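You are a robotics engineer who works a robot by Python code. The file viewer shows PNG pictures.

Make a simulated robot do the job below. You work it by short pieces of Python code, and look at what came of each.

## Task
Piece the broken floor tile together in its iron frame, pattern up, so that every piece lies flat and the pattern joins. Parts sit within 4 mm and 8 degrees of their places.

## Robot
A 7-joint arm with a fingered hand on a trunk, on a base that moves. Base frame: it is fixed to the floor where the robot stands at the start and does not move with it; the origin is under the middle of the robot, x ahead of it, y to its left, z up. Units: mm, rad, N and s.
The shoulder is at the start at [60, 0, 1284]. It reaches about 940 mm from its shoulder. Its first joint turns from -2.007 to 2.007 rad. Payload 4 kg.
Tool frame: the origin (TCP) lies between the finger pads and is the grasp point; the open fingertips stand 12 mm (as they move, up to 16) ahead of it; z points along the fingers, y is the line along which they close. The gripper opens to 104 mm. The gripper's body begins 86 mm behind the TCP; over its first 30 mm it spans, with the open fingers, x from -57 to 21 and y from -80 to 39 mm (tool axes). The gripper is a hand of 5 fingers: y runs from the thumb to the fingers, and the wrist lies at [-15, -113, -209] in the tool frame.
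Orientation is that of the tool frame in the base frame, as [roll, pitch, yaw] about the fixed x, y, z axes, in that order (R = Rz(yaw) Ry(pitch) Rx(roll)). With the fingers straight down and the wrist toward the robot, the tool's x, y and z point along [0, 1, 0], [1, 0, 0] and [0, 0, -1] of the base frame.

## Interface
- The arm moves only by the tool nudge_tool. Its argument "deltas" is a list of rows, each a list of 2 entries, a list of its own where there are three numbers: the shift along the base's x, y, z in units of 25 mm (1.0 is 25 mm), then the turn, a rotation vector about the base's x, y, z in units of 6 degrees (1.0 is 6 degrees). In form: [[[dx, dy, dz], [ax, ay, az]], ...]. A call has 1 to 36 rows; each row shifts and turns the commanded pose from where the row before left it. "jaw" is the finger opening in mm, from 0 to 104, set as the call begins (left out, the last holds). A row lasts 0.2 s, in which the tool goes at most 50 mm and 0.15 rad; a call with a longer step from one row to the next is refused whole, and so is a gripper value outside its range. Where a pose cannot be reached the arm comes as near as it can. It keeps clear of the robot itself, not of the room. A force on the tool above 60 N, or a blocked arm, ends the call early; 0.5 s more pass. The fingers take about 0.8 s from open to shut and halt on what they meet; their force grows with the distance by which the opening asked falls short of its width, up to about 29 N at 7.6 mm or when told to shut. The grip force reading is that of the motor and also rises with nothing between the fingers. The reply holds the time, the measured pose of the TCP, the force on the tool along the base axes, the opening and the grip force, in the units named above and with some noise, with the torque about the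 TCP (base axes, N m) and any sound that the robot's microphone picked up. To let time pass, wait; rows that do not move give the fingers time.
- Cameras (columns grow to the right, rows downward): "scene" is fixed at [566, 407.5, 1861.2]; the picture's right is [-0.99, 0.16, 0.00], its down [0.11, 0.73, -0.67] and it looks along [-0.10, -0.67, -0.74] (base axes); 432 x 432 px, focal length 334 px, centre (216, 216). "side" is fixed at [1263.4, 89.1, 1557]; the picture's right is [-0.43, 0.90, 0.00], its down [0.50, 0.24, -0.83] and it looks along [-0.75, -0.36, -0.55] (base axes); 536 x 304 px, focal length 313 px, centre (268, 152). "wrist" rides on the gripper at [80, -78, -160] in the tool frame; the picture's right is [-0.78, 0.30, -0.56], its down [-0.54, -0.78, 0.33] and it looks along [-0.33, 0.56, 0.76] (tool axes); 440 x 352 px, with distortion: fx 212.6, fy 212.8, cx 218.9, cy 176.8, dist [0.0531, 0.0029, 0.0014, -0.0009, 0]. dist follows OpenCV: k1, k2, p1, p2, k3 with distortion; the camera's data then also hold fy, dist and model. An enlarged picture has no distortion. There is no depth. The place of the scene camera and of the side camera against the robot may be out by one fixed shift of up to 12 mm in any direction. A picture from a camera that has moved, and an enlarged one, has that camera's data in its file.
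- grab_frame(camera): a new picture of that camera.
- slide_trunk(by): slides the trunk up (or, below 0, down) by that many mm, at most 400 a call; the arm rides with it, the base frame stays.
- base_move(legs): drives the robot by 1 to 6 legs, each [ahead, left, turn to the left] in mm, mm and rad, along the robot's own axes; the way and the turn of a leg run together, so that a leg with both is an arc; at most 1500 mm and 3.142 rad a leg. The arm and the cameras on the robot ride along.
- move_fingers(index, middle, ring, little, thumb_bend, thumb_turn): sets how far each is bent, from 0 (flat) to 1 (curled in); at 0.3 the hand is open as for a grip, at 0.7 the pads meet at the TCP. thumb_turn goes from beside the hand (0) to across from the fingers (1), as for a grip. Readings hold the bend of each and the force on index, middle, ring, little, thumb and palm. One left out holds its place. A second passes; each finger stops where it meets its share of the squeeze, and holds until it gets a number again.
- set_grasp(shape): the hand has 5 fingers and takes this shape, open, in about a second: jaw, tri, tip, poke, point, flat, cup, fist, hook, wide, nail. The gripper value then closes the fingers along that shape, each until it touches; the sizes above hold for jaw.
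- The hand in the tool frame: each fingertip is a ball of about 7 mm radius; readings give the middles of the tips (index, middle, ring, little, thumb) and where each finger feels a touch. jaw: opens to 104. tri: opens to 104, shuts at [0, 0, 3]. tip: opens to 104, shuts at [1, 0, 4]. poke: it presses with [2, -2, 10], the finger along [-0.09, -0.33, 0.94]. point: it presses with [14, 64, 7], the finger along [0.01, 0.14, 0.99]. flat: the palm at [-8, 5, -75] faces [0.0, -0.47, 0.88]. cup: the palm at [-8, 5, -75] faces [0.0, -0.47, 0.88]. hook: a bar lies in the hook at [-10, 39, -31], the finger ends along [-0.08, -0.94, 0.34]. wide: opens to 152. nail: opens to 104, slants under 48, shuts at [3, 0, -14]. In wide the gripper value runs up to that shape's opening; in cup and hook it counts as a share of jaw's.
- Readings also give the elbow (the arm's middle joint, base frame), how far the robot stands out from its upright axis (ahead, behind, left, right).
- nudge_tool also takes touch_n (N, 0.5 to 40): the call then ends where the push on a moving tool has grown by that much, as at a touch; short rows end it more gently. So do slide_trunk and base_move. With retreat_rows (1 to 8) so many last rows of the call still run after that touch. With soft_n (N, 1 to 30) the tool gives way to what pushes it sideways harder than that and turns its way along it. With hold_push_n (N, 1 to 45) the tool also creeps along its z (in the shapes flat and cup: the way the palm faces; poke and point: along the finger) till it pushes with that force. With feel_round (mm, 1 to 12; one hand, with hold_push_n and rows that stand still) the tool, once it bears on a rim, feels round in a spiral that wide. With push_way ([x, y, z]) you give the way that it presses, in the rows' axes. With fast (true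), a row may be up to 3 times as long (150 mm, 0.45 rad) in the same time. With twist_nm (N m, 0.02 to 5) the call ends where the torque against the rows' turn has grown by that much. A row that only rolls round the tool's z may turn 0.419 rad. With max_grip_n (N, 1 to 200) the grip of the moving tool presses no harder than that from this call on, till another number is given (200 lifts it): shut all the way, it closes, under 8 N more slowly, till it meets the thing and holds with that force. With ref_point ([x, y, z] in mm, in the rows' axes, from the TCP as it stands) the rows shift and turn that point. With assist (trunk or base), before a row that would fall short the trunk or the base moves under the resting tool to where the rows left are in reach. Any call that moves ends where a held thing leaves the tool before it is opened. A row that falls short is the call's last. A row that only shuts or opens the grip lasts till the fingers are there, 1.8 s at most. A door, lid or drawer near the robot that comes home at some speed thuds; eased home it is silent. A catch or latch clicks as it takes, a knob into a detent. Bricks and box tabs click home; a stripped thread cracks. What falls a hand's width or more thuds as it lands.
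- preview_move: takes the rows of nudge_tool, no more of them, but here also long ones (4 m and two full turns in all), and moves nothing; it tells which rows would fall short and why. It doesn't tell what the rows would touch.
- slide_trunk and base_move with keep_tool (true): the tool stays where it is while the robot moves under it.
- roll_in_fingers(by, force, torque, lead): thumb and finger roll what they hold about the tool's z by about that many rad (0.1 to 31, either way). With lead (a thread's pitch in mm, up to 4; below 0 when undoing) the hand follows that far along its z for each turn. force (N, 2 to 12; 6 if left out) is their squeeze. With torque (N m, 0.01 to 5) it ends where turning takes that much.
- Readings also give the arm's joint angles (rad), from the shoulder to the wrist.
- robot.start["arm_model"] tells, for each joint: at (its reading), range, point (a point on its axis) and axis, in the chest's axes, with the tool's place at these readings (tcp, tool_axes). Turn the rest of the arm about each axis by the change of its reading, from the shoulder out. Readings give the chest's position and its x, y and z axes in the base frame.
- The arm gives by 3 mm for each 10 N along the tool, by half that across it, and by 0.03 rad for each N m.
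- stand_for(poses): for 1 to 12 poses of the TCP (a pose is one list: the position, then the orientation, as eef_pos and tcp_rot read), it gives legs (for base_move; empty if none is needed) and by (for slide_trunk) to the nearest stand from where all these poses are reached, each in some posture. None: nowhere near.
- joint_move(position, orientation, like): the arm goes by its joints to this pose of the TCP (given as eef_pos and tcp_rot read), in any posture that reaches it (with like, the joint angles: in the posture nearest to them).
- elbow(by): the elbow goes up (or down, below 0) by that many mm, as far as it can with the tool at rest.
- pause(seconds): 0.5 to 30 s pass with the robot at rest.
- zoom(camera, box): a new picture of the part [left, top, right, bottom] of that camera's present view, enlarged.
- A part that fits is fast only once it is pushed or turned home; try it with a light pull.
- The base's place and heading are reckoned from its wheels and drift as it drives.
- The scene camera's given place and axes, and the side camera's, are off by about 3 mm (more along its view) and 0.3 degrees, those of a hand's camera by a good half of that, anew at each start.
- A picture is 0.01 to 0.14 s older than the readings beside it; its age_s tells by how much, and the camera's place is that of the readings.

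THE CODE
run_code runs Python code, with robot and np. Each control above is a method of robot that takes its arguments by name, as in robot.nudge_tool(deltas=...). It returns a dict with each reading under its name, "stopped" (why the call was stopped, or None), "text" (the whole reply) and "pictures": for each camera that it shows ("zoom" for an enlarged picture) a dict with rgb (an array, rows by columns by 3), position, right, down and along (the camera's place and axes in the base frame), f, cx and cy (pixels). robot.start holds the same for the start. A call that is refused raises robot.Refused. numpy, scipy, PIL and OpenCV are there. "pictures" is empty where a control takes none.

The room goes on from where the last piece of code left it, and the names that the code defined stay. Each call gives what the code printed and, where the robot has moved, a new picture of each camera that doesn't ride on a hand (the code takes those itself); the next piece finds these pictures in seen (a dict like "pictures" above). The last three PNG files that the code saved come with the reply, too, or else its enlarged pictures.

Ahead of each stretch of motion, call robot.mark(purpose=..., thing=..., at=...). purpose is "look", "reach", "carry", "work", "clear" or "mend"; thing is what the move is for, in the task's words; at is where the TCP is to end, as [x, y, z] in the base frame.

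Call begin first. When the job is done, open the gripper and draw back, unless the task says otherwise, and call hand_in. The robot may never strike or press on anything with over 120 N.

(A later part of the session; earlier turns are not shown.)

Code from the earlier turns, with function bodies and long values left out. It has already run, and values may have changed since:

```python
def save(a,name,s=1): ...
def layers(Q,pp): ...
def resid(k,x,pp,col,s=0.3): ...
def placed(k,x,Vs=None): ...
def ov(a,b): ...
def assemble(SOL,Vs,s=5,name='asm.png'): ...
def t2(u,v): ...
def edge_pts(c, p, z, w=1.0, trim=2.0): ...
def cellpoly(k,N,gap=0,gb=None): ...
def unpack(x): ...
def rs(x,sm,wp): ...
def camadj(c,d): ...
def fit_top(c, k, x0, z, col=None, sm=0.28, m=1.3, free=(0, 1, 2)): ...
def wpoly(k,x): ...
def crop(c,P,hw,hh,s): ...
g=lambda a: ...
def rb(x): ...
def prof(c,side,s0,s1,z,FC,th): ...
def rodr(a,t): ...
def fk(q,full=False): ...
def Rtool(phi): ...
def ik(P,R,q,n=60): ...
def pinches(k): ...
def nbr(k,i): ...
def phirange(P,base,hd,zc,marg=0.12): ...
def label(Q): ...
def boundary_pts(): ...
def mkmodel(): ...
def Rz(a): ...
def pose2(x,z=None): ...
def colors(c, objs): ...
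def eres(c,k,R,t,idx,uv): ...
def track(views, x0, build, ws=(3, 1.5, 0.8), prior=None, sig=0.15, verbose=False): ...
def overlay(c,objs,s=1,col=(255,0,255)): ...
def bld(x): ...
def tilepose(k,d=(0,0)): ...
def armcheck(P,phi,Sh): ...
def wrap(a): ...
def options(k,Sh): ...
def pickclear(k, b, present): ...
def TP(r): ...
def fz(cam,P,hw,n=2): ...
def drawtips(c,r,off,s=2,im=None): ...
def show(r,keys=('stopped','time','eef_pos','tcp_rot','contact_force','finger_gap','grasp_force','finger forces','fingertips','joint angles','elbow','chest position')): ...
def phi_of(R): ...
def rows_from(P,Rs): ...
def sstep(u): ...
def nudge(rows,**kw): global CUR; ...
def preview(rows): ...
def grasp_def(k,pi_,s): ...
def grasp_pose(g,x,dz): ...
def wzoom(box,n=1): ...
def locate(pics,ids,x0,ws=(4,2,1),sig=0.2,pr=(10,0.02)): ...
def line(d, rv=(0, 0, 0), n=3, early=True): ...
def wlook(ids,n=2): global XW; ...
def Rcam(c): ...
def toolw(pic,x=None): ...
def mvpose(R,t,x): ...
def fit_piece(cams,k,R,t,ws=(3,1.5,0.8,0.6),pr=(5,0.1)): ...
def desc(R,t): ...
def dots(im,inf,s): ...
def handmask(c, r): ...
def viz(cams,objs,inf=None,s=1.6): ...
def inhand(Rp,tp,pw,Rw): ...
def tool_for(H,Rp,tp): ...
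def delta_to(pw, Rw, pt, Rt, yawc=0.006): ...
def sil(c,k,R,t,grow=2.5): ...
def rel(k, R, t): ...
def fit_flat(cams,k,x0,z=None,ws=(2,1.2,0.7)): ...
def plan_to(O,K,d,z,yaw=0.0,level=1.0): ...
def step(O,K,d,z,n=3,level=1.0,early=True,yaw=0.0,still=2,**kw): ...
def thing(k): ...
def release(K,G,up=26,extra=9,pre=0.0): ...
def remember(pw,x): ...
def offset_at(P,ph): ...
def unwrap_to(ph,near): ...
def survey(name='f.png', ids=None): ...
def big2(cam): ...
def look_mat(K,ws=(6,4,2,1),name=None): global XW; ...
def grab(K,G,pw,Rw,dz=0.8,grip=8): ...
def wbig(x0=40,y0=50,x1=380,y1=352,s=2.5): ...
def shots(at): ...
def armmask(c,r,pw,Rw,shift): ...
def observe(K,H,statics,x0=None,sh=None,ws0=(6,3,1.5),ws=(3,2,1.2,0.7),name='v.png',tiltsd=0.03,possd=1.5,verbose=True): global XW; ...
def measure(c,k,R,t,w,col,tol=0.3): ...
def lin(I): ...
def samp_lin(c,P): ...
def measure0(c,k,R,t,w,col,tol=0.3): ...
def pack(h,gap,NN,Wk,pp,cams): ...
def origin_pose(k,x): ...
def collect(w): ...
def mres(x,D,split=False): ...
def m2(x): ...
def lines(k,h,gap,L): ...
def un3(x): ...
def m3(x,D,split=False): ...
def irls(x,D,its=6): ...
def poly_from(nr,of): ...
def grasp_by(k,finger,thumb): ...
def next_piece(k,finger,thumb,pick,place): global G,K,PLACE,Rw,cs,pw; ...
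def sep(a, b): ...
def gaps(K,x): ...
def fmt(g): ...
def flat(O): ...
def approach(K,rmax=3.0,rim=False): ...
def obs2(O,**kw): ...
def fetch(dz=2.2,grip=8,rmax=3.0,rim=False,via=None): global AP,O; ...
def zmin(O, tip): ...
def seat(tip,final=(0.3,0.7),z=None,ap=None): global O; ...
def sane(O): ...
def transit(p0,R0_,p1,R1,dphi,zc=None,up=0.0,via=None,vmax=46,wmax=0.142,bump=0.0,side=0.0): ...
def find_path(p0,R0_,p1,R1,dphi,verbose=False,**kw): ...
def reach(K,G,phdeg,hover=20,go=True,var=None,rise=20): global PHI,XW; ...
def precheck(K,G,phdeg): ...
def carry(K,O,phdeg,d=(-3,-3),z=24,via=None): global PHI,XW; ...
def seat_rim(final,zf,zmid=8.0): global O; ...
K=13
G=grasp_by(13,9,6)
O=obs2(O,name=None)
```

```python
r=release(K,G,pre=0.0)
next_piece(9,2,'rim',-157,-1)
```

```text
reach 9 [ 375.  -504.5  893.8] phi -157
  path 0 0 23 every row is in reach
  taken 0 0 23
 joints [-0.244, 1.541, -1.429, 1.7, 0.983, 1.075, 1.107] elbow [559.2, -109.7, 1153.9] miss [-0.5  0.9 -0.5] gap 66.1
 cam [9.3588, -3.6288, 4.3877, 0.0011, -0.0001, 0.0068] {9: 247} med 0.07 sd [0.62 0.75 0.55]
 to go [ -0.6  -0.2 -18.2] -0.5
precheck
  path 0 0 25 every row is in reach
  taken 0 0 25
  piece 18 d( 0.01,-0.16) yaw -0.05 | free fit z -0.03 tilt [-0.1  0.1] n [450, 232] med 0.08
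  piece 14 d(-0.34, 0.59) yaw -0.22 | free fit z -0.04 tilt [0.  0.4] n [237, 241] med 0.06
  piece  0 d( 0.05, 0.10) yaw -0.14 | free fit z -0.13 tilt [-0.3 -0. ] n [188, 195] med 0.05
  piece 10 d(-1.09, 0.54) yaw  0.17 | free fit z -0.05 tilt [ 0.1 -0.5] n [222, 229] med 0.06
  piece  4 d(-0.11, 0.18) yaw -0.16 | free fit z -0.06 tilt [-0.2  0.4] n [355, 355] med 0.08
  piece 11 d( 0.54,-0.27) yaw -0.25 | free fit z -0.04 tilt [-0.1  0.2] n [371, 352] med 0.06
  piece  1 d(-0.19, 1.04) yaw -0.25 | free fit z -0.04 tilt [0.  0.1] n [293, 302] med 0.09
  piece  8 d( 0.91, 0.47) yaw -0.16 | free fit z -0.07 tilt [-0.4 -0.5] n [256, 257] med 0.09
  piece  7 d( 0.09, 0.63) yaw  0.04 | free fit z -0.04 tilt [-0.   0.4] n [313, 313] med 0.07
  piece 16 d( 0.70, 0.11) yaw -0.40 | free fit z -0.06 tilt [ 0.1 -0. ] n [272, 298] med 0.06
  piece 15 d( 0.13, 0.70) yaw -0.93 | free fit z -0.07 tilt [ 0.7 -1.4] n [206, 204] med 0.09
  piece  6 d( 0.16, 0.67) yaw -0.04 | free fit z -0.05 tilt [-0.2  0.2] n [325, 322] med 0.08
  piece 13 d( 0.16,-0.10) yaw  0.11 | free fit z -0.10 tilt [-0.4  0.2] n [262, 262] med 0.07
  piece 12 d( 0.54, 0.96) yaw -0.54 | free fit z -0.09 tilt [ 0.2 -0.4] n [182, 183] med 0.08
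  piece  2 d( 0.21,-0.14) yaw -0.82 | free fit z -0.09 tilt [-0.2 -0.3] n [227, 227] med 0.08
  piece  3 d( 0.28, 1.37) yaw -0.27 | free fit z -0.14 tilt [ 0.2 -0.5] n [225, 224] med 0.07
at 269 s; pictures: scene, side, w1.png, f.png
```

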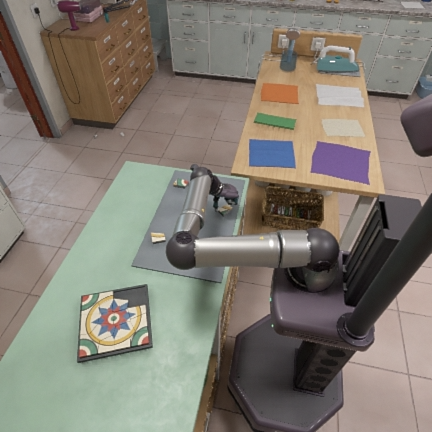

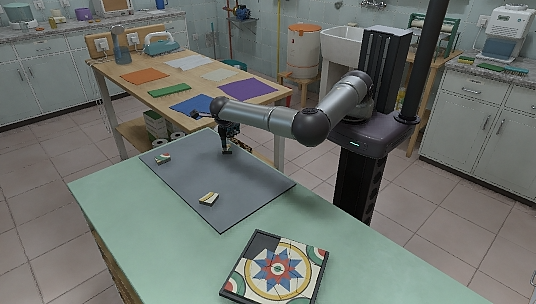

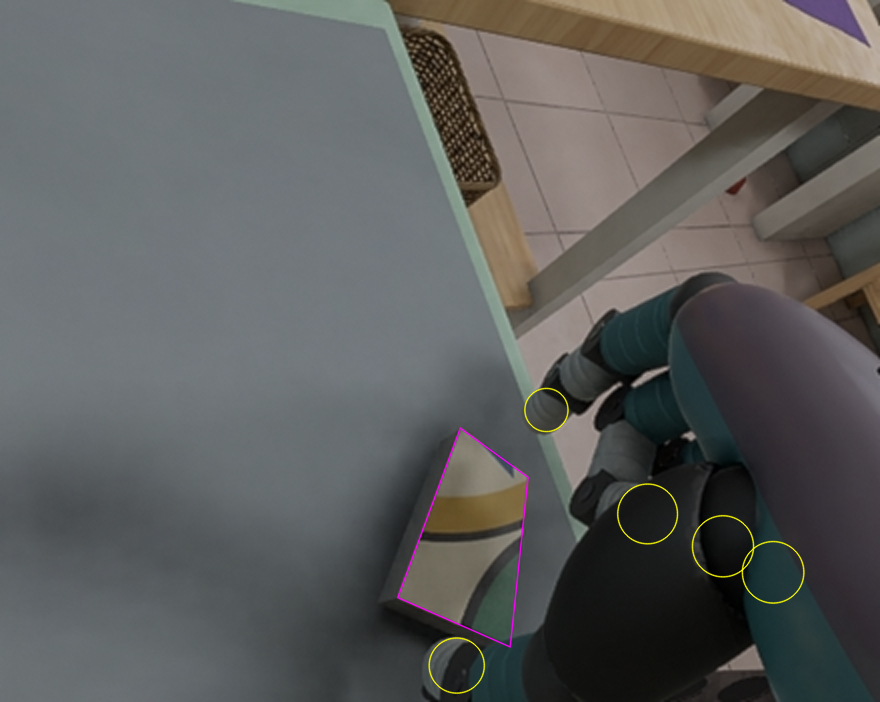

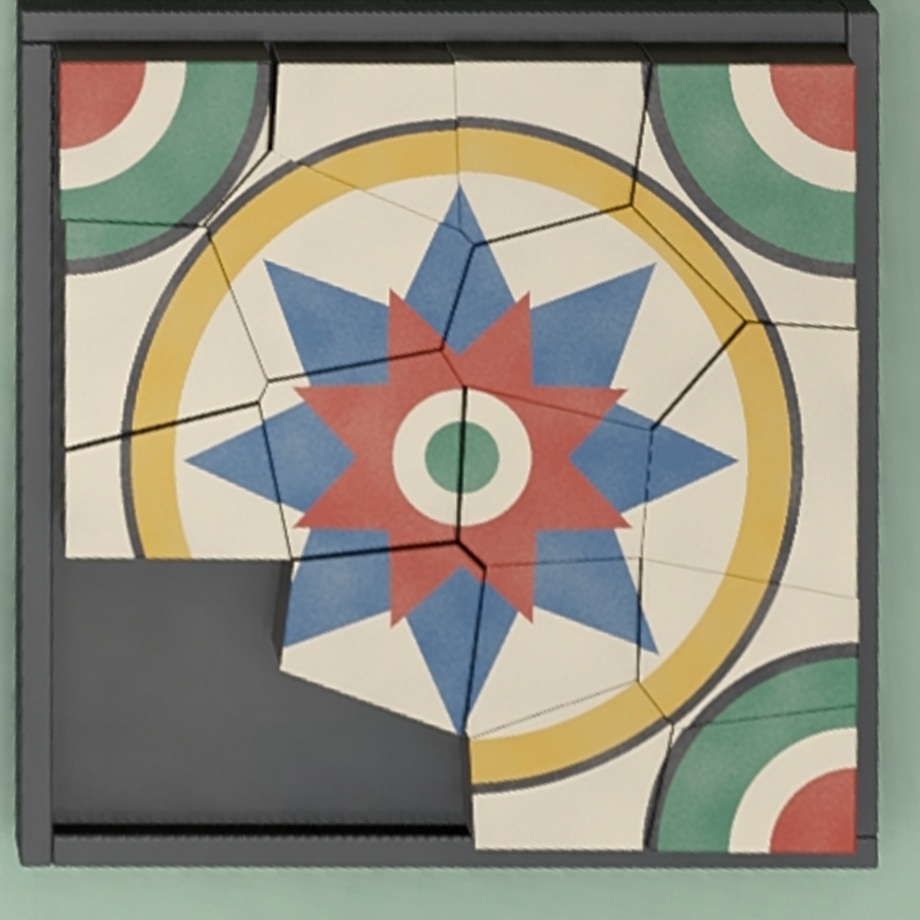

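```python
if fetch(dz=2.9) and sane(O): seat('index',(1.2,1.4))
```

```text
approach (np.float64(-2.0), np.float64(-2.0)) 7:2.9 13:2.4 2:2.3 L:-0.4
 cam [9.1465, -2.8281, 4.6096, 0.0013, -0.0006, 0.0064] {9: 261} med 0.09 sd [0.56 0.68 0.54]
 left over (tool axes) [ 1.65 -0.07 -0.42] [ 0.04 -0.21 -0.02]
 gap 48.9 of 54.4 [7.3, 0.1, 0.0, 0.0, 7.7, 0.0] [-0.1, 32.5, 3.8] [0.1, -33.4, 2.9] [0.07, 0.15, 0.23]
 piece moved [0.58 0.05 0.02] [ 0.8  0.2 -0.2] [243, 192, 131] med 0.11 in hand [ 1.72 -1.44  2.5 ]
carry 9 [ 733.5 -144.5  900.2] phi -1
  path 0 0 25 every row is in reach
  taken 0 0 25
 joints [-0.833, 0.997, -0.92, 1.857, 1.96, 0.714, -1.635] elbow [476.4, 66.0, 1329.9] miss [ 2.3 -0.5 -0.2] gap 48.8 [7.7, 0.0, 0.0, 0.0, 7.7, 0.1]
 cam [4.3844, -4.0275, 3.5037, -0.0032, 0.0015, 0.0077] n [224, 245, 146] 3945 med 0.08 sd [0.03 0.04 0.06] [0.2  0.19 0.11]
 in hand [ 1.83 -1.27  2.29] turned [-0.   0.6 -0.4]
 ==> d(1.17, -4.33) z 22.71 yaw 0.01 tilt [ 0. -1.]
 cmd [-3.29  2.21 -9.37] [-0.95 -0.04 -0.01] read [-4.2  1.1 -9.4] F [-0.7, -0.1, -0.9] ff [7.6, 0.0, 0.0, 0.1, 7.5, 0.0] gap 48.8
 cam [6.8368, -6.586, 4.1406, -0.0018, 0.0036, 0.008] n [223, 253, 138] 3845 med 0.08 sd [0.03 0.04 0.06] [0.19 0.19 0.11]
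 in hand [ 1.82 -1.26  2.29] turned [-0.1  0.5 -0. ]
 ==> d(-3.07, -2.45) z 14.68 yaw 0.07 tilt [-0.1 -0.3]
 gaps 7:4.0 13:2.9 2:3.3 L:-1.5
 cmd [ 4.08  4.07 -2.06] [-0.26  0.05 -0.07] read [ 3.2  4.7 -1.4] F [-0.13, -0.16, -0.27] ff [7.4, 0.0, 0.1, 0.0, 7.5, 0.0] gap 48.7
 cam [5.2251, -3.3244, 3.5, -0.0033, 0.0009, 0.0079] n [200, 255, 133] 3762 med 0.08 sd [0.03 0.04 0.07] [0.21 0.19 0.11]
 in hand [ 1.6  -1.28  2.37] turned [-0.  -1.2 -0.1]
 ==> d(1.13, 1.53) z 12.88 yaw 0.11 tilt [-0.1  1. ]
 gaps 7:-0.7 13:-1.1 2:-0.4 L:2.7
at 280 s; pictures: scene, side, v.png
```

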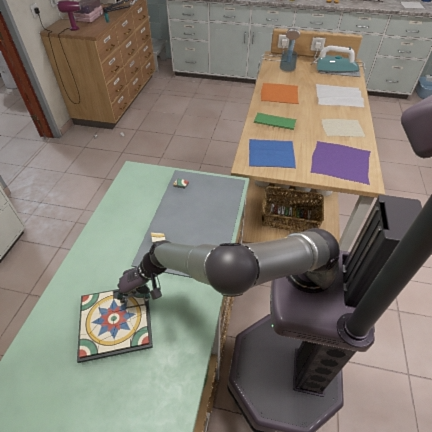

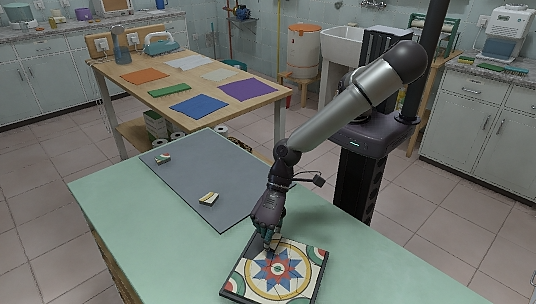

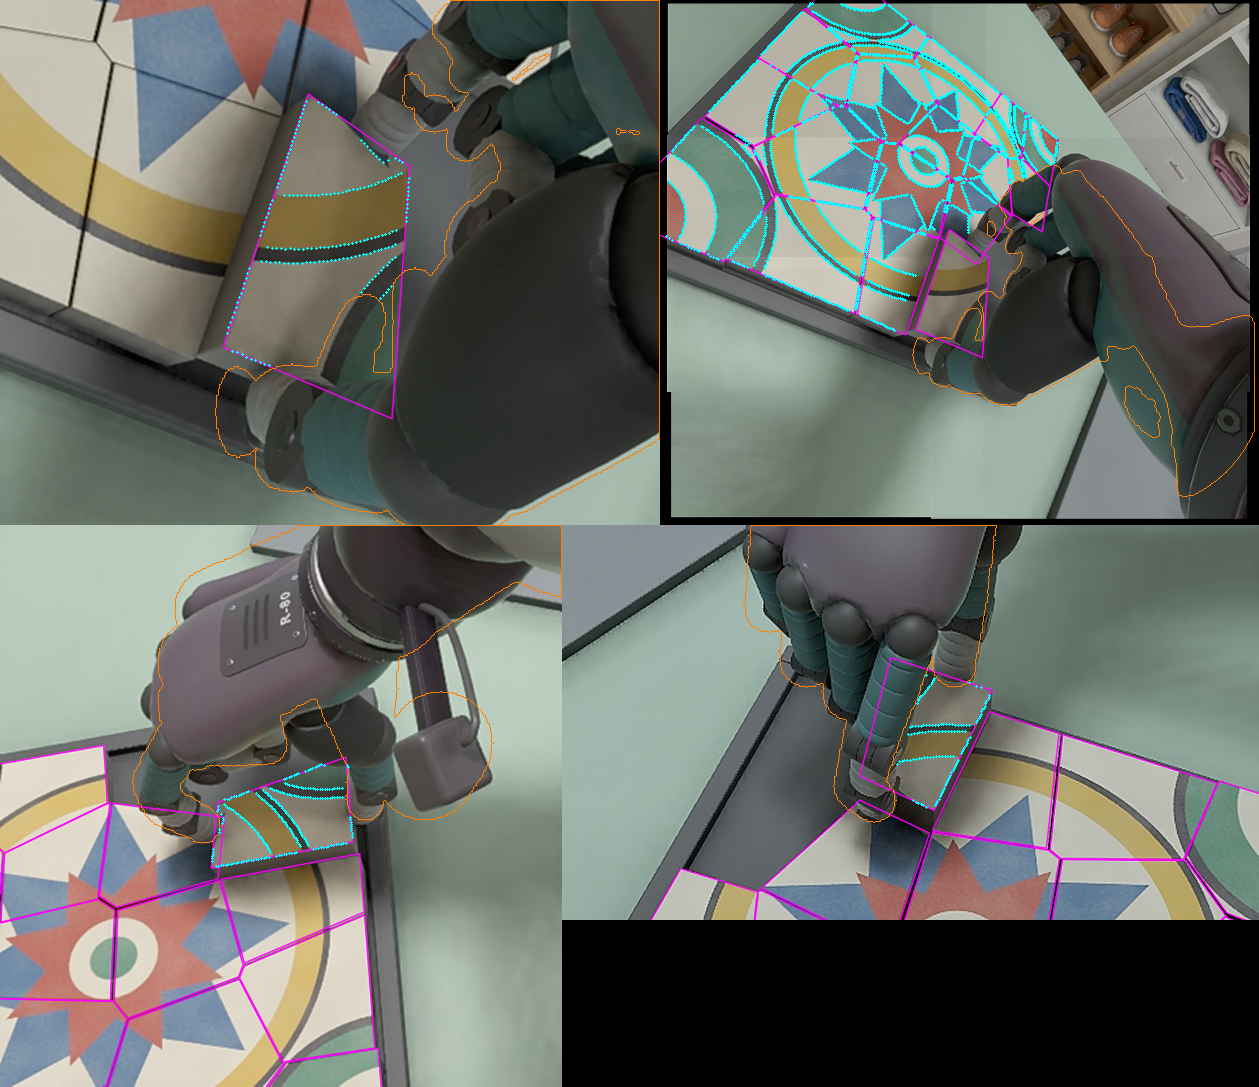

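```python
r=release(K,G,pre=0.0)
next_piece(5,3,17,-174,5)
```

```text
reach 5 [ 653.5 -399.2  893.8] phi -174
  path 0 0 25 every row is in reach
  taken 0 0 25
 joints [-0.312, 1.587, -1.468, 0.894, 0.953, 1.798, 2.042] elbow [559.9, -88.4, 1139.4] miss [2.3 0.7 0.7] gap 63.3
 cam [8.5797, -3.6882, 4.6557, 0.002, -0.0009, 0.009] {5: 285} med 0.07 sd [0.63 0.66 0.54]
 to go [ -1.6  -2.5 -19.9] 0.0
precheck
  path 0 0 29 every row is in reach
  taken 0 0 29
  piece 18 d( 0.00,-0.16) yaw -0.05 | free fit z -0.03 tilt [-0.1  0.1] n [450, 232] med 0.08
  piece 14 d(-0.34, 0.59) yaw -0.22 | free fit z -0.04 tilt [0.  0.4] n [237, 242] med 0.06
  piece  0 d( 0.05, 0.10) yaw -0.15 | free fit z -0.13 tilt [-0.3  0. ] n [188, 196] med 0.05
  piece 10 d(-1.09, 0.54) yaw  0.18 | free fit z -0.05 tilt [ 0.1 -0.5] n [222, 229] med 0.06
  piece  4 d(-0.11, 0.18) yaw -0.16 | free fit z -0.06 tilt [-0.2  0.4] n [355, 355] med 0.08
  piece 11 d( 0.54,-0.26) yaw -0.25 | free fit z -0.04 tilt [-0.   0.2] n [369, 352] med 0.06
  piece  1 d(-0.19, 1.04) yaw -0.25 | free fit z -0.04 tilt [0. 0.] n [294, 302] med 0.08
  piece  8 d( 0.91, 0.47) yaw -0.16 | free fit z -0.06 tilt [-0.3 -0.5] n [256, 257] med 0.08
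  piece  7 d( 0.04, 0.85) yaw -0.23 | free fit z -0.04 tilt [-0.1  0.3] n [313, 313] med 0.07
  piece 16 d( 0.70, 0.11) yaw -0.40 | free fit z -0.06 tilt [ 0.1 -0. ] n [270, 300] med 0.06
  piece 15 d( 0.13, 0.70) yaw -0.92 | free fit z -0.08 tilt [ 0.7 -1.4] n [206, 204] med 0.09
  piece  6 d( 0.16, 0.68) yaw -0.05 | free fit z -0.07 tilt [-0.2  0.1] n [326, 323] med 0.07
  piece 13 d( 0.24, 0.72) yaw -0.09 | free fit z -0.05 tilt [-0.5  0.4] n [260, 260] med 0.08
  piece 12 d( 0.54, 0.96) yaw -0.54 | free fit z -0.07 tilt [ 0.3 -0.4] n [184, 183] med 0.07
  piece  2 d( 0.85,-0.17) yaw -0.38 | free fit z -0.07 tilt [-0.  -0.4] n [213, 215] med 0.08
  piece  3 d( 0.28, 1.37) yaw -0.27 | free fit z -0.14 tilt [ 0.2 -0.5] n [225, 224] med 0.07
  piece  9 d( 1.34, 0.58) yaw  0.12 | free fit z -0.13 tilt [-0.3 -0.4] n [279, 280] med 0.09
at 288 s; pictures: scene, side, w1.png, f.png
```

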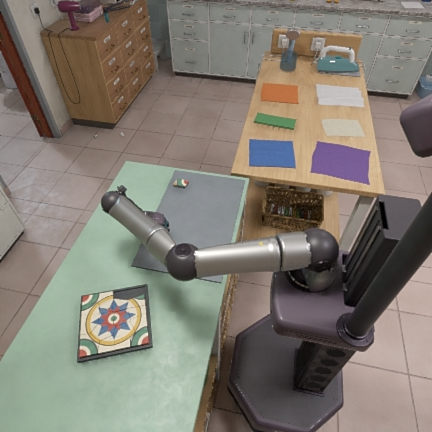

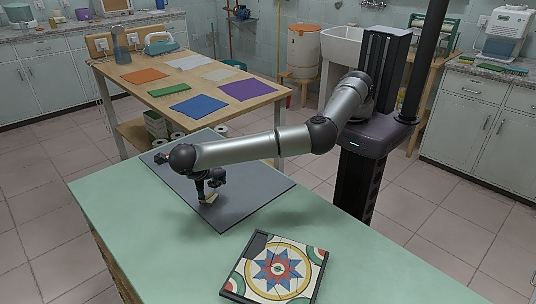

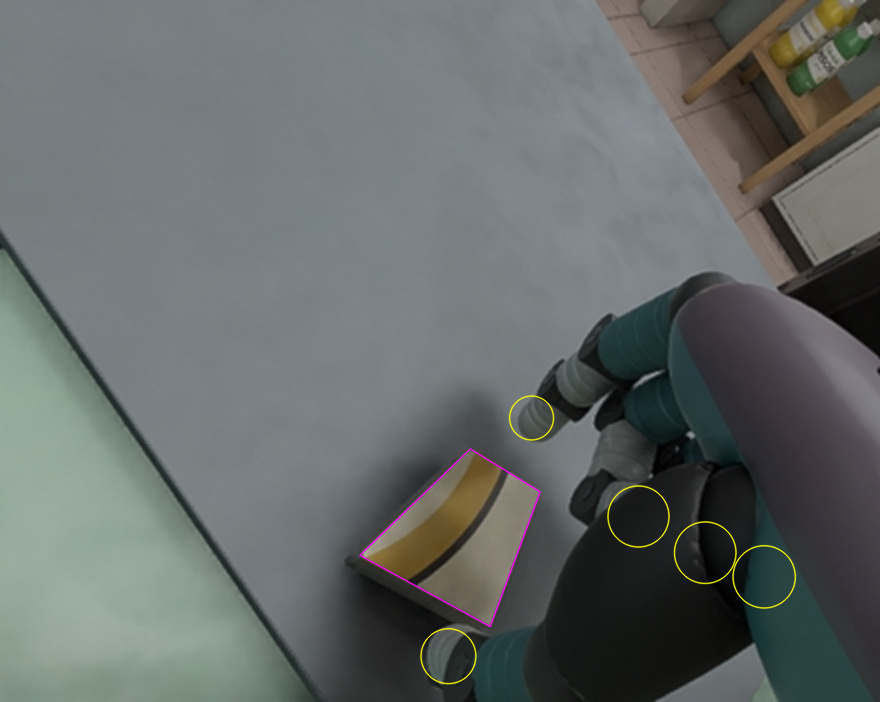

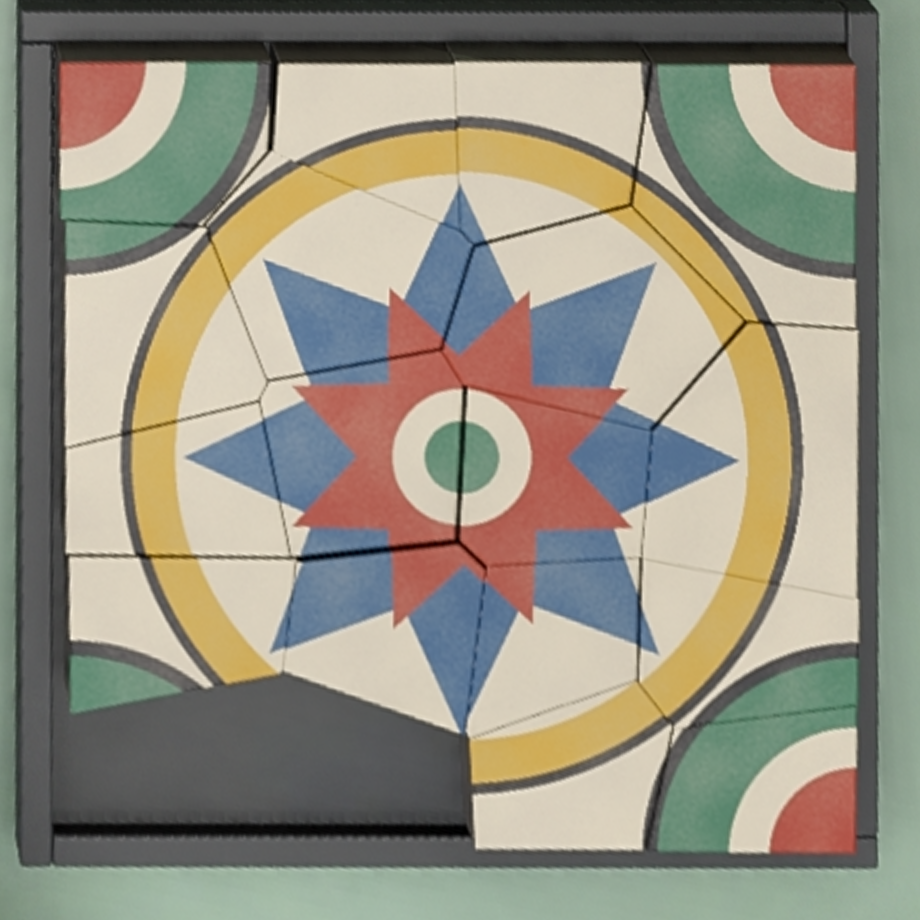

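```python
if fetch(dz=2.9) and sane(O): seat('index',(1.1,1.6))
```

```text
approach (np.float64(-1.0), np.float64(-2.75)) 12:2.7 2:3.4 3:2.0 9:1.9 B:-1.6
 cam [8.2455, -2.4937, 4.5704, 0.004, -0.0025, 0.0075] {5: 266} med 0.08 sd [0.59 0.6  0.53]
 left over (tool axes) [ 0.31  1.01 -1.45] [ 0.16  0.23 -0.08]
 cam [7.3977, -4.4013, 3.8049, 0.0043, -0.0069, 0.008] {5: 272} med 0.08 sd [0.59 0.6  0.53]
 left over [ 0.04  0.13 -0.03]
 gap 42.3 of 47.5 [7.6, 0.0, 0.0, 0.0, 7.6, 0.0] [0.1, 27.8, 3.7] [-0.3, -30.3, 3.7] [-0.05, -0.03, 0.09]
 piece moved [ 0.5   0.01 -0.  ] [0.2 0.1 0.2] [253, 0, 157] med 0.08 in hand [ 0.14 -2.23  2.62]
carry 5 [ 786.6 -178.4  900.3] phi 5
  path 0 0 29 every row is in reach
  taken 0 0 29
 joints [-0.372, 0.845, -0.401, 1.628, 1.499, 0.454, -1.588] elbow [475.4, -67.8, 1362.7] miss [-0.7  1.8 -0.1] gap 42.0 [7.7, 0.1, 0.1, 0.0, 7.7, 0.0]
 cam [4.6136, -3.8246, 3.3308, -0.0026, 0.0018, 0.0079] n [200, 201, 162] 3735 med 0.07 sd [0.08 0.06 0.11] [0.25 0.26 0.15]
 in hand [ 0.58 -2.71  2.1 ] turned [-0.1  0.8  0.2]
 ==> d(-1.59, -1.48) z 24.06 yaw -0.19 tilt [ 0.2 -0.8]
 cmd [  0.65  -1.2  -10.54] [-0.83 -0.15  0.19] read [  0.5  -2.2 -10.4] F [-0.7, 0.4, -0.5] ff [7.7, 0.1, 0.1, 0.1, 7.6, 0.1] gap 42.0
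 cam [4.9374, -4.4181, 3.5568, -0.004, 0.0017, 0.007] n [206, 203, 161] 3618 med 0.07 sd [0.07 0.06 0.1 ] [0.26 0.23 0.12]
 in hand [ 0.63 -2.77  2.04] turned [-0.1 -0.1 -0. ]
 ==> d(-1.19, -2.68) z 14.61 yaw 0.25 tilt [-0.1  0.2]
 gaps 12:2.6 2:3.3 3:2.1 9:1.9 B:-1.6
 cmd [ 2.07  4.37 -1.82] [ 0.18  0.05 -0.24] read [ 3.   3.3 -0.7] F [-0.38, -0.28, -0.59] ff [7.3, 0.1, 0.1, 0.1, 7.8, 0.0] gap 42.0
 cam [5.2721, -4.916, 3.332, -0.0018, 0.0003, 0.0066] n [204, 209, 163] 3579 med 0.07 sd [0.07 0.05 0.1 ] [0.26 0.22 0.1 ]
 in hand [ 0.58 -2.82  2.13] turned [-0.1 -0.9  0.2]
 ==> d(1.00, 0.75) z 12.40 yaw 0.01 tilt [-0.2  1. ]
 gaps 12:-1.2 2:-0.5 3:-0.2 9:-0.9 B:1.9
at 300 s; pictures: scene, side, v.png
```

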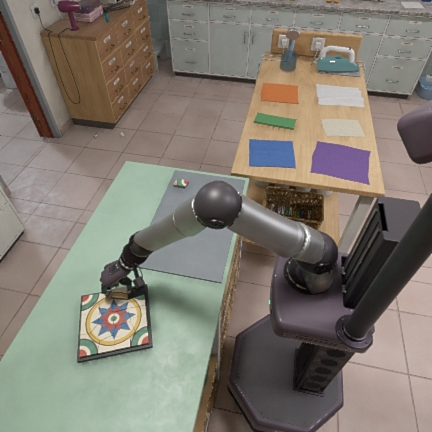

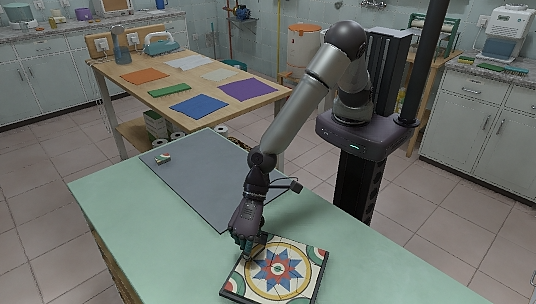

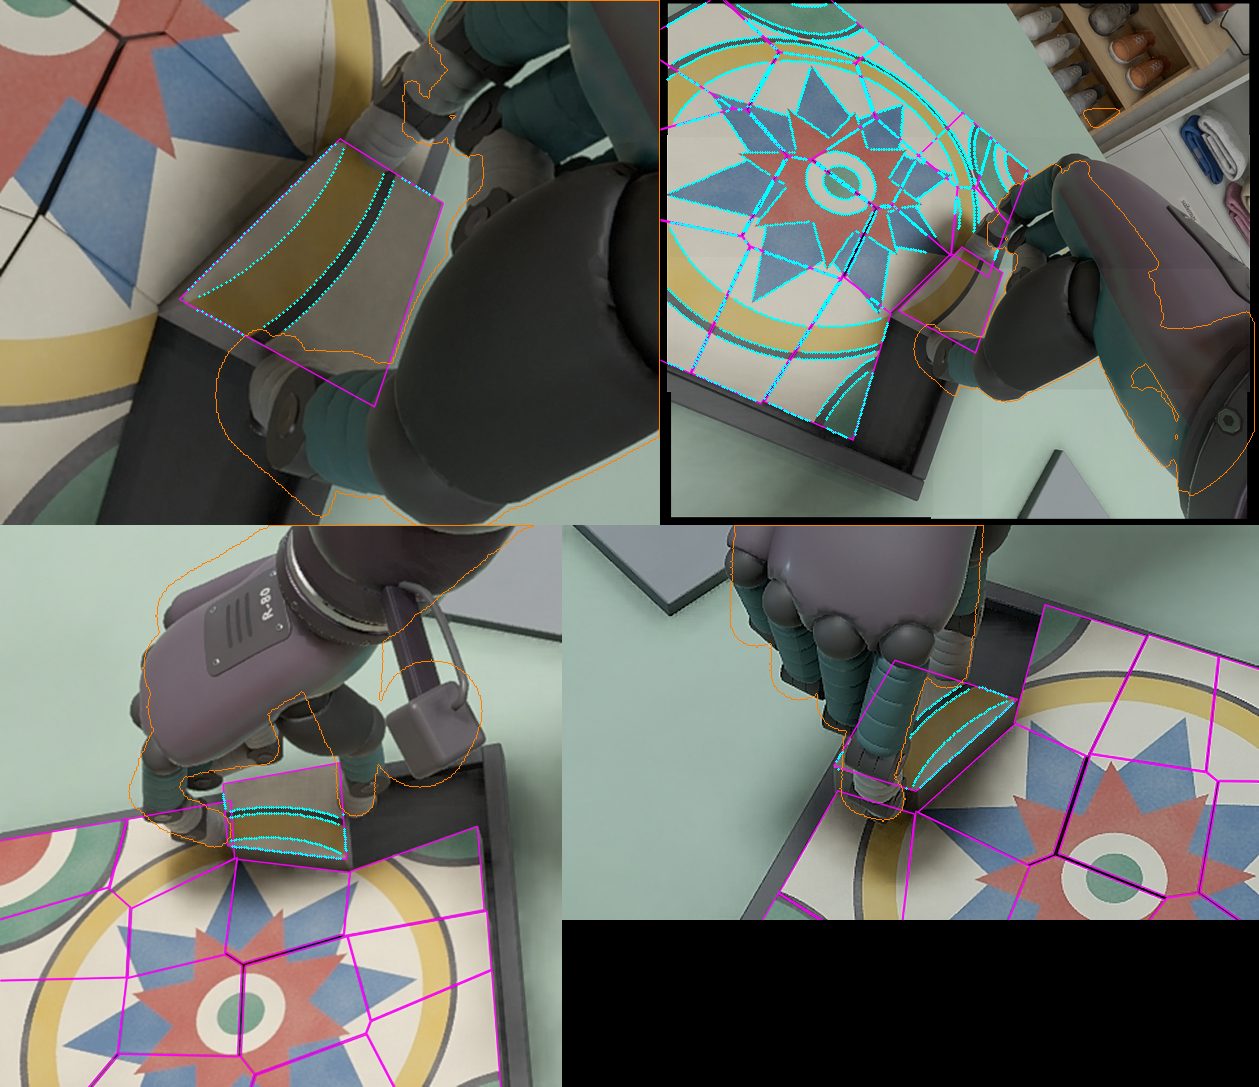

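```python
print(K, G if not isinstance(G,dict) else {k:(v if np.size(v)<8 else '...') for k,v in G.items()})
O=obs2(O,name=None)
```

```text
5 {'k': 5, 'a': np.float64(6.318091892219472), 'm': array([1.68224329, 0.05874523]), 'w': np.float64(47.530711339155836)}
 cam [5.2564, -4.9229, 3.3132, -0.0017, 0.0002, 0.0066] n [207, 210, 163] 3590 med 0.07 sd [0.07 0.05 0.1 ] [0.26 0.22 0.1 ]
 in hand [ 0.58 -2.82  2.18] turned [ 0.  0. -0.]
 ==> d(1.00, 0.75) z 12.34 yaw 0.01 tilt [-0.2  1. ]
 gaps 12:-1.2 2:-0.5 3:-0.2 9:-0.9 B:1.9
at 300 s; pictures: 1362_zoom.png, 1363_zoom.png, 1364_zoom.png
```

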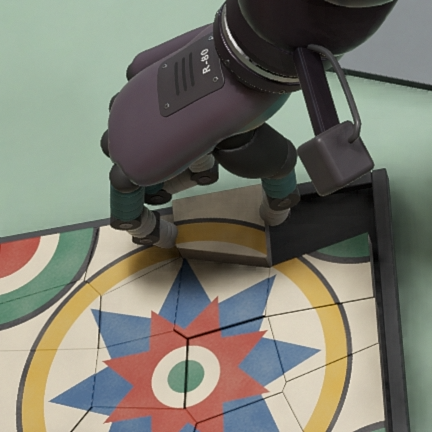

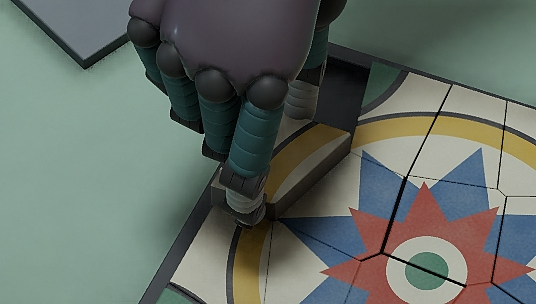

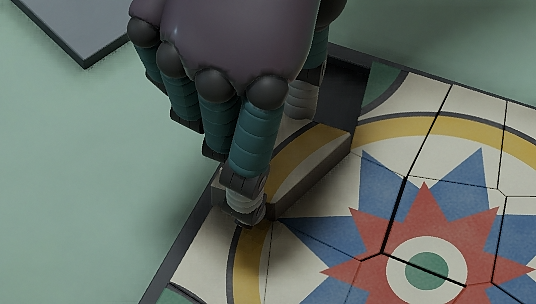

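```python
r=step(O,K,(0.9,1.5),12.3,n=1,level=0,touch_n=6); O=obs2(O)
```

```text
cmd [-0.14  0.75 -0.04] [ 0.    0.   -0.01] read [0.  0.2 0. ] F [-0.44, -0.33, -0.58] ff [7.3, 0.1, 0.1, 0.1, 7.8, 0.1] gap 42.0
 cam [5.3138, -4.7407, 3.306, -0.0017, 0.0005, 0.0066] n [211, 209, 163] 3587 med 0.07 sd [0.07 0.05 0.1 ] [0.26 0.22 0.1 ]
 in hand [ 0.55 -2.84  2.13] turned [-0.  -0.3  0. ]
 ==> d(1.00, 1.12) z 12.34 yaw -0.00 tilt [-0.2  1.3]
 gaps 12:-1.2 2:-0.9 3:-0.2 9:-0.9 B:2.3
at 300 s; pictures: scene, side, v.png
```

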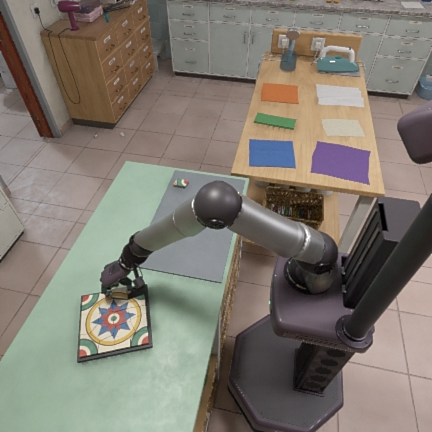

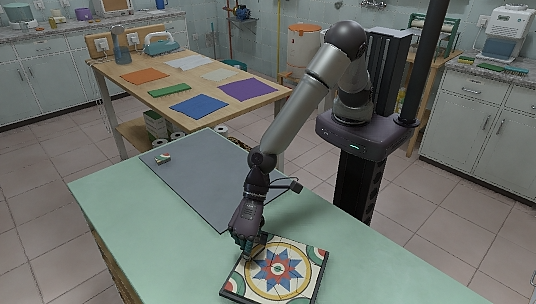

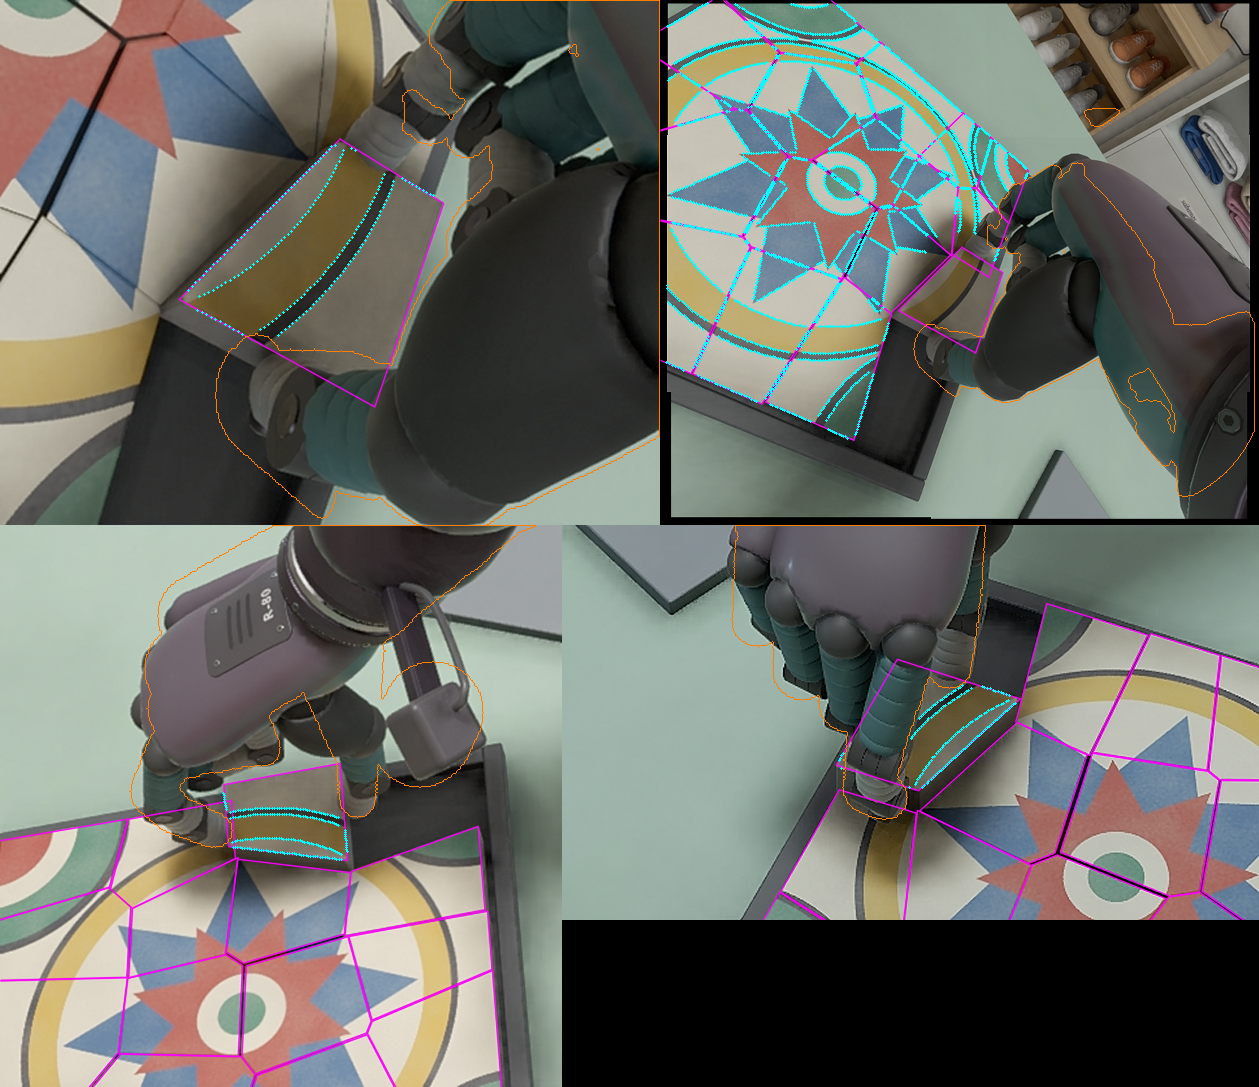

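```python
r=release(K,G,pre=0.0); print(r['stopped'], r.get('sound'), r['finger_gap'])
cs=survey(ids=[5,2,3,9,12])
```

```text
None None 57.6
  piece  5 d( 0.85, 0.60) yaw -0.04 | free fit z -0.05 tilt [-0.1 -0.6] n [282, 219] med 0.07
  piece  2 d( 0.89, 0.22) yaw -0.05 | free fit z -0.07 tilt [ 0.  -0.3] n [208, 208] med 0.07
  piece  3 d( 0.46, 1.35) yaw -0.05 | free fit z -0.16 tilt [ 0.2 -0.6] n [203, 221] med 0.07
  piece  9 d( 1.35, 0.59) yaw  0.14 | free fit z -0.13 tilt [-0.3 -0.4] n [276, 280] med 0.09
  piece 12 d( 0.56, 0.97) yaw -0.51 | free fit z -0.05 tilt [ 0.2 -0.5] n [180, 180] med 0.08
at 303 s; pictures: scene, side, f.png
```

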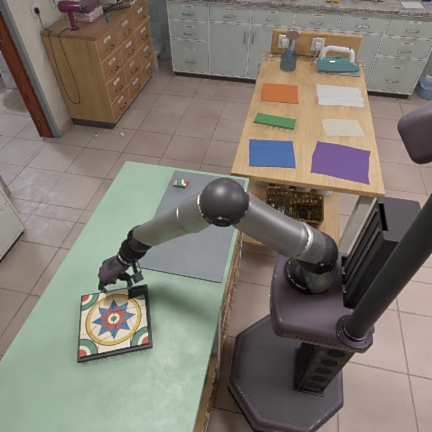

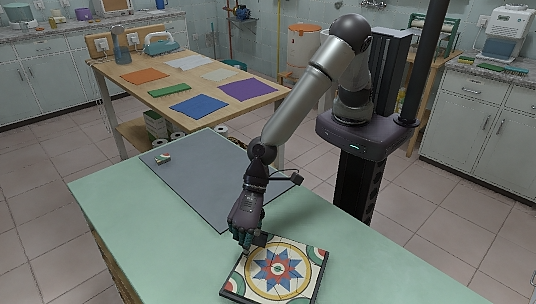

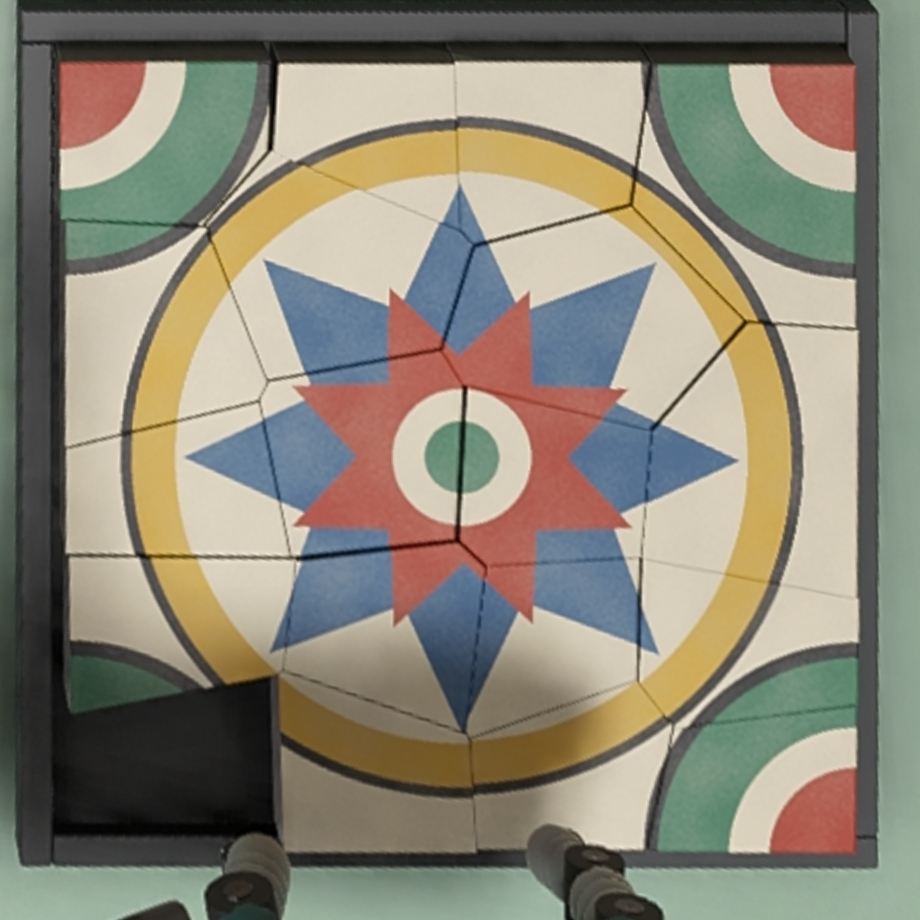

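```python
next_piece(17,5,'rim',-34,3); print(G)
```

```text
reach 17 [ 539.8 -689.6  893.9] phi -33
  path 0 0 15 every row is in reach
  taken 0 0 15
 joints [0.524, 1.225, -0.667, 1.0, 1.422, 0.834, -1.347] elbow [418.9, -324.3, 1262.0] miss [1.4 1.6 0.3] gap 66.6
 cam [9.7693, -1.76, 4.5662, -0.0021, 0.002, 0.0086] {17: 274} med 0.07 sd [0.74 0.58 0.51]
 to go [ -1.6  -1.9 -18.5] 0.2
precheck
  path 0 0 16 every row is in reach
  taken 0 0 16
  piece 18 d( 0.00,-0.16) yaw -0.05 | free fit z -0.03 tilt [-0.1  0.1] n [450, 232] med 0.08
  piece 14 d(-0.34, 0.59) yaw -0.22 | free fit z -0.04 tilt [0.  0.4] n [238, 241] med 0.06
  piece  0 d( 0.05, 0.10) yaw -0.15 | free fit z -0.13 tilt [-0.3  0. ] n [186, 195] med 0.05
  piece 10 d(-1.09, 0.54) yaw  0.17 | free fit z -0.05 tilt [ 0.1 -0.5] n [222, 229] med 0.06
  piece  4 d(-0.11, 0.18) yaw -0.16 | free fit z -0.06 tilt [-0.2  0.4] n [355, 355] med 0.08
  piece 11 d( 0.54,-0.25) yaw -0.24 | free fit z -0.04 tilt [-0.   0.2] n [369, 352] med 0.07
  piece  1 d(-0.19, 1.04) yaw -0.25 | free fit z -0.04 tilt [0.  0.1] n [294, 302] med 0.08
  piece  8 d( 0.91, 0.46) yaw -0.15 | free fit z -0.07 tilt [-0.3 -0.4] n [256, 257] med 0.08
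  piece  7 d( 0.04, 0.84) yaw -0.23 | free fit z -0.04 tilt [-0.1  0.4] n [313, 313] med 0.07
  piece 16 d( 0.73, 0.11) yaw -0.39 | free fit z -0.06 tilt [ 0.1 -0. ] n [269, 299] med 0.06
  piece 15 d( 0.13, 0.69) yaw -0.92 | free fit z -0.08 tilt [ 0.7 -1.4] n [206, 204] med 0.09
  piece  6 d( 0.16, 0.68) yaw -0.05 | free fit z -0.07 tilt [-0.2  0.1] n [326, 323] med 0.07
  piece 13 d( 0.24, 0.72) yaw -0.09 | free fit z -0.05 tilt [-0.5  0.4] n [260, 260] med 0.08
  piece 12 d( 0.54, 0.95) yaw -0.53 | free fit z -0.07 tilt [ 0.3 -0.3] n [186, 184] med 0.08
  piece  2 d( 0.88, 0.21) yaw -0.06 | free fit z -0.06 tilt [-0.  -0.1] n [212, 216] med 0.07
  piece  3 d( 0.44, 1.36) yaw -0.07 | free fit z -0.15 tilt [ 0.2 -0.6] n [220, 224] med 0.08
  piece  9 d( 1.35, 0.58) yaw  0.11 | free fit z -0.13 tilt [-0.3 -0.4] n [278, 280] med 0.08
  piece  5 d( 0.80, 0.63) yaw -0.08 | free fit z -0.04 tilt [-0.1 -0.5] n [283, 285] med 0.08
{'k': 17, 'a': np.float64(6.30063859969953), 'm': array([-1.06305748, -0.01855574]), 'w': np.float64(52.77799881008633)}
at 307 s; pictures: scene, side, w1.png, f.png
```

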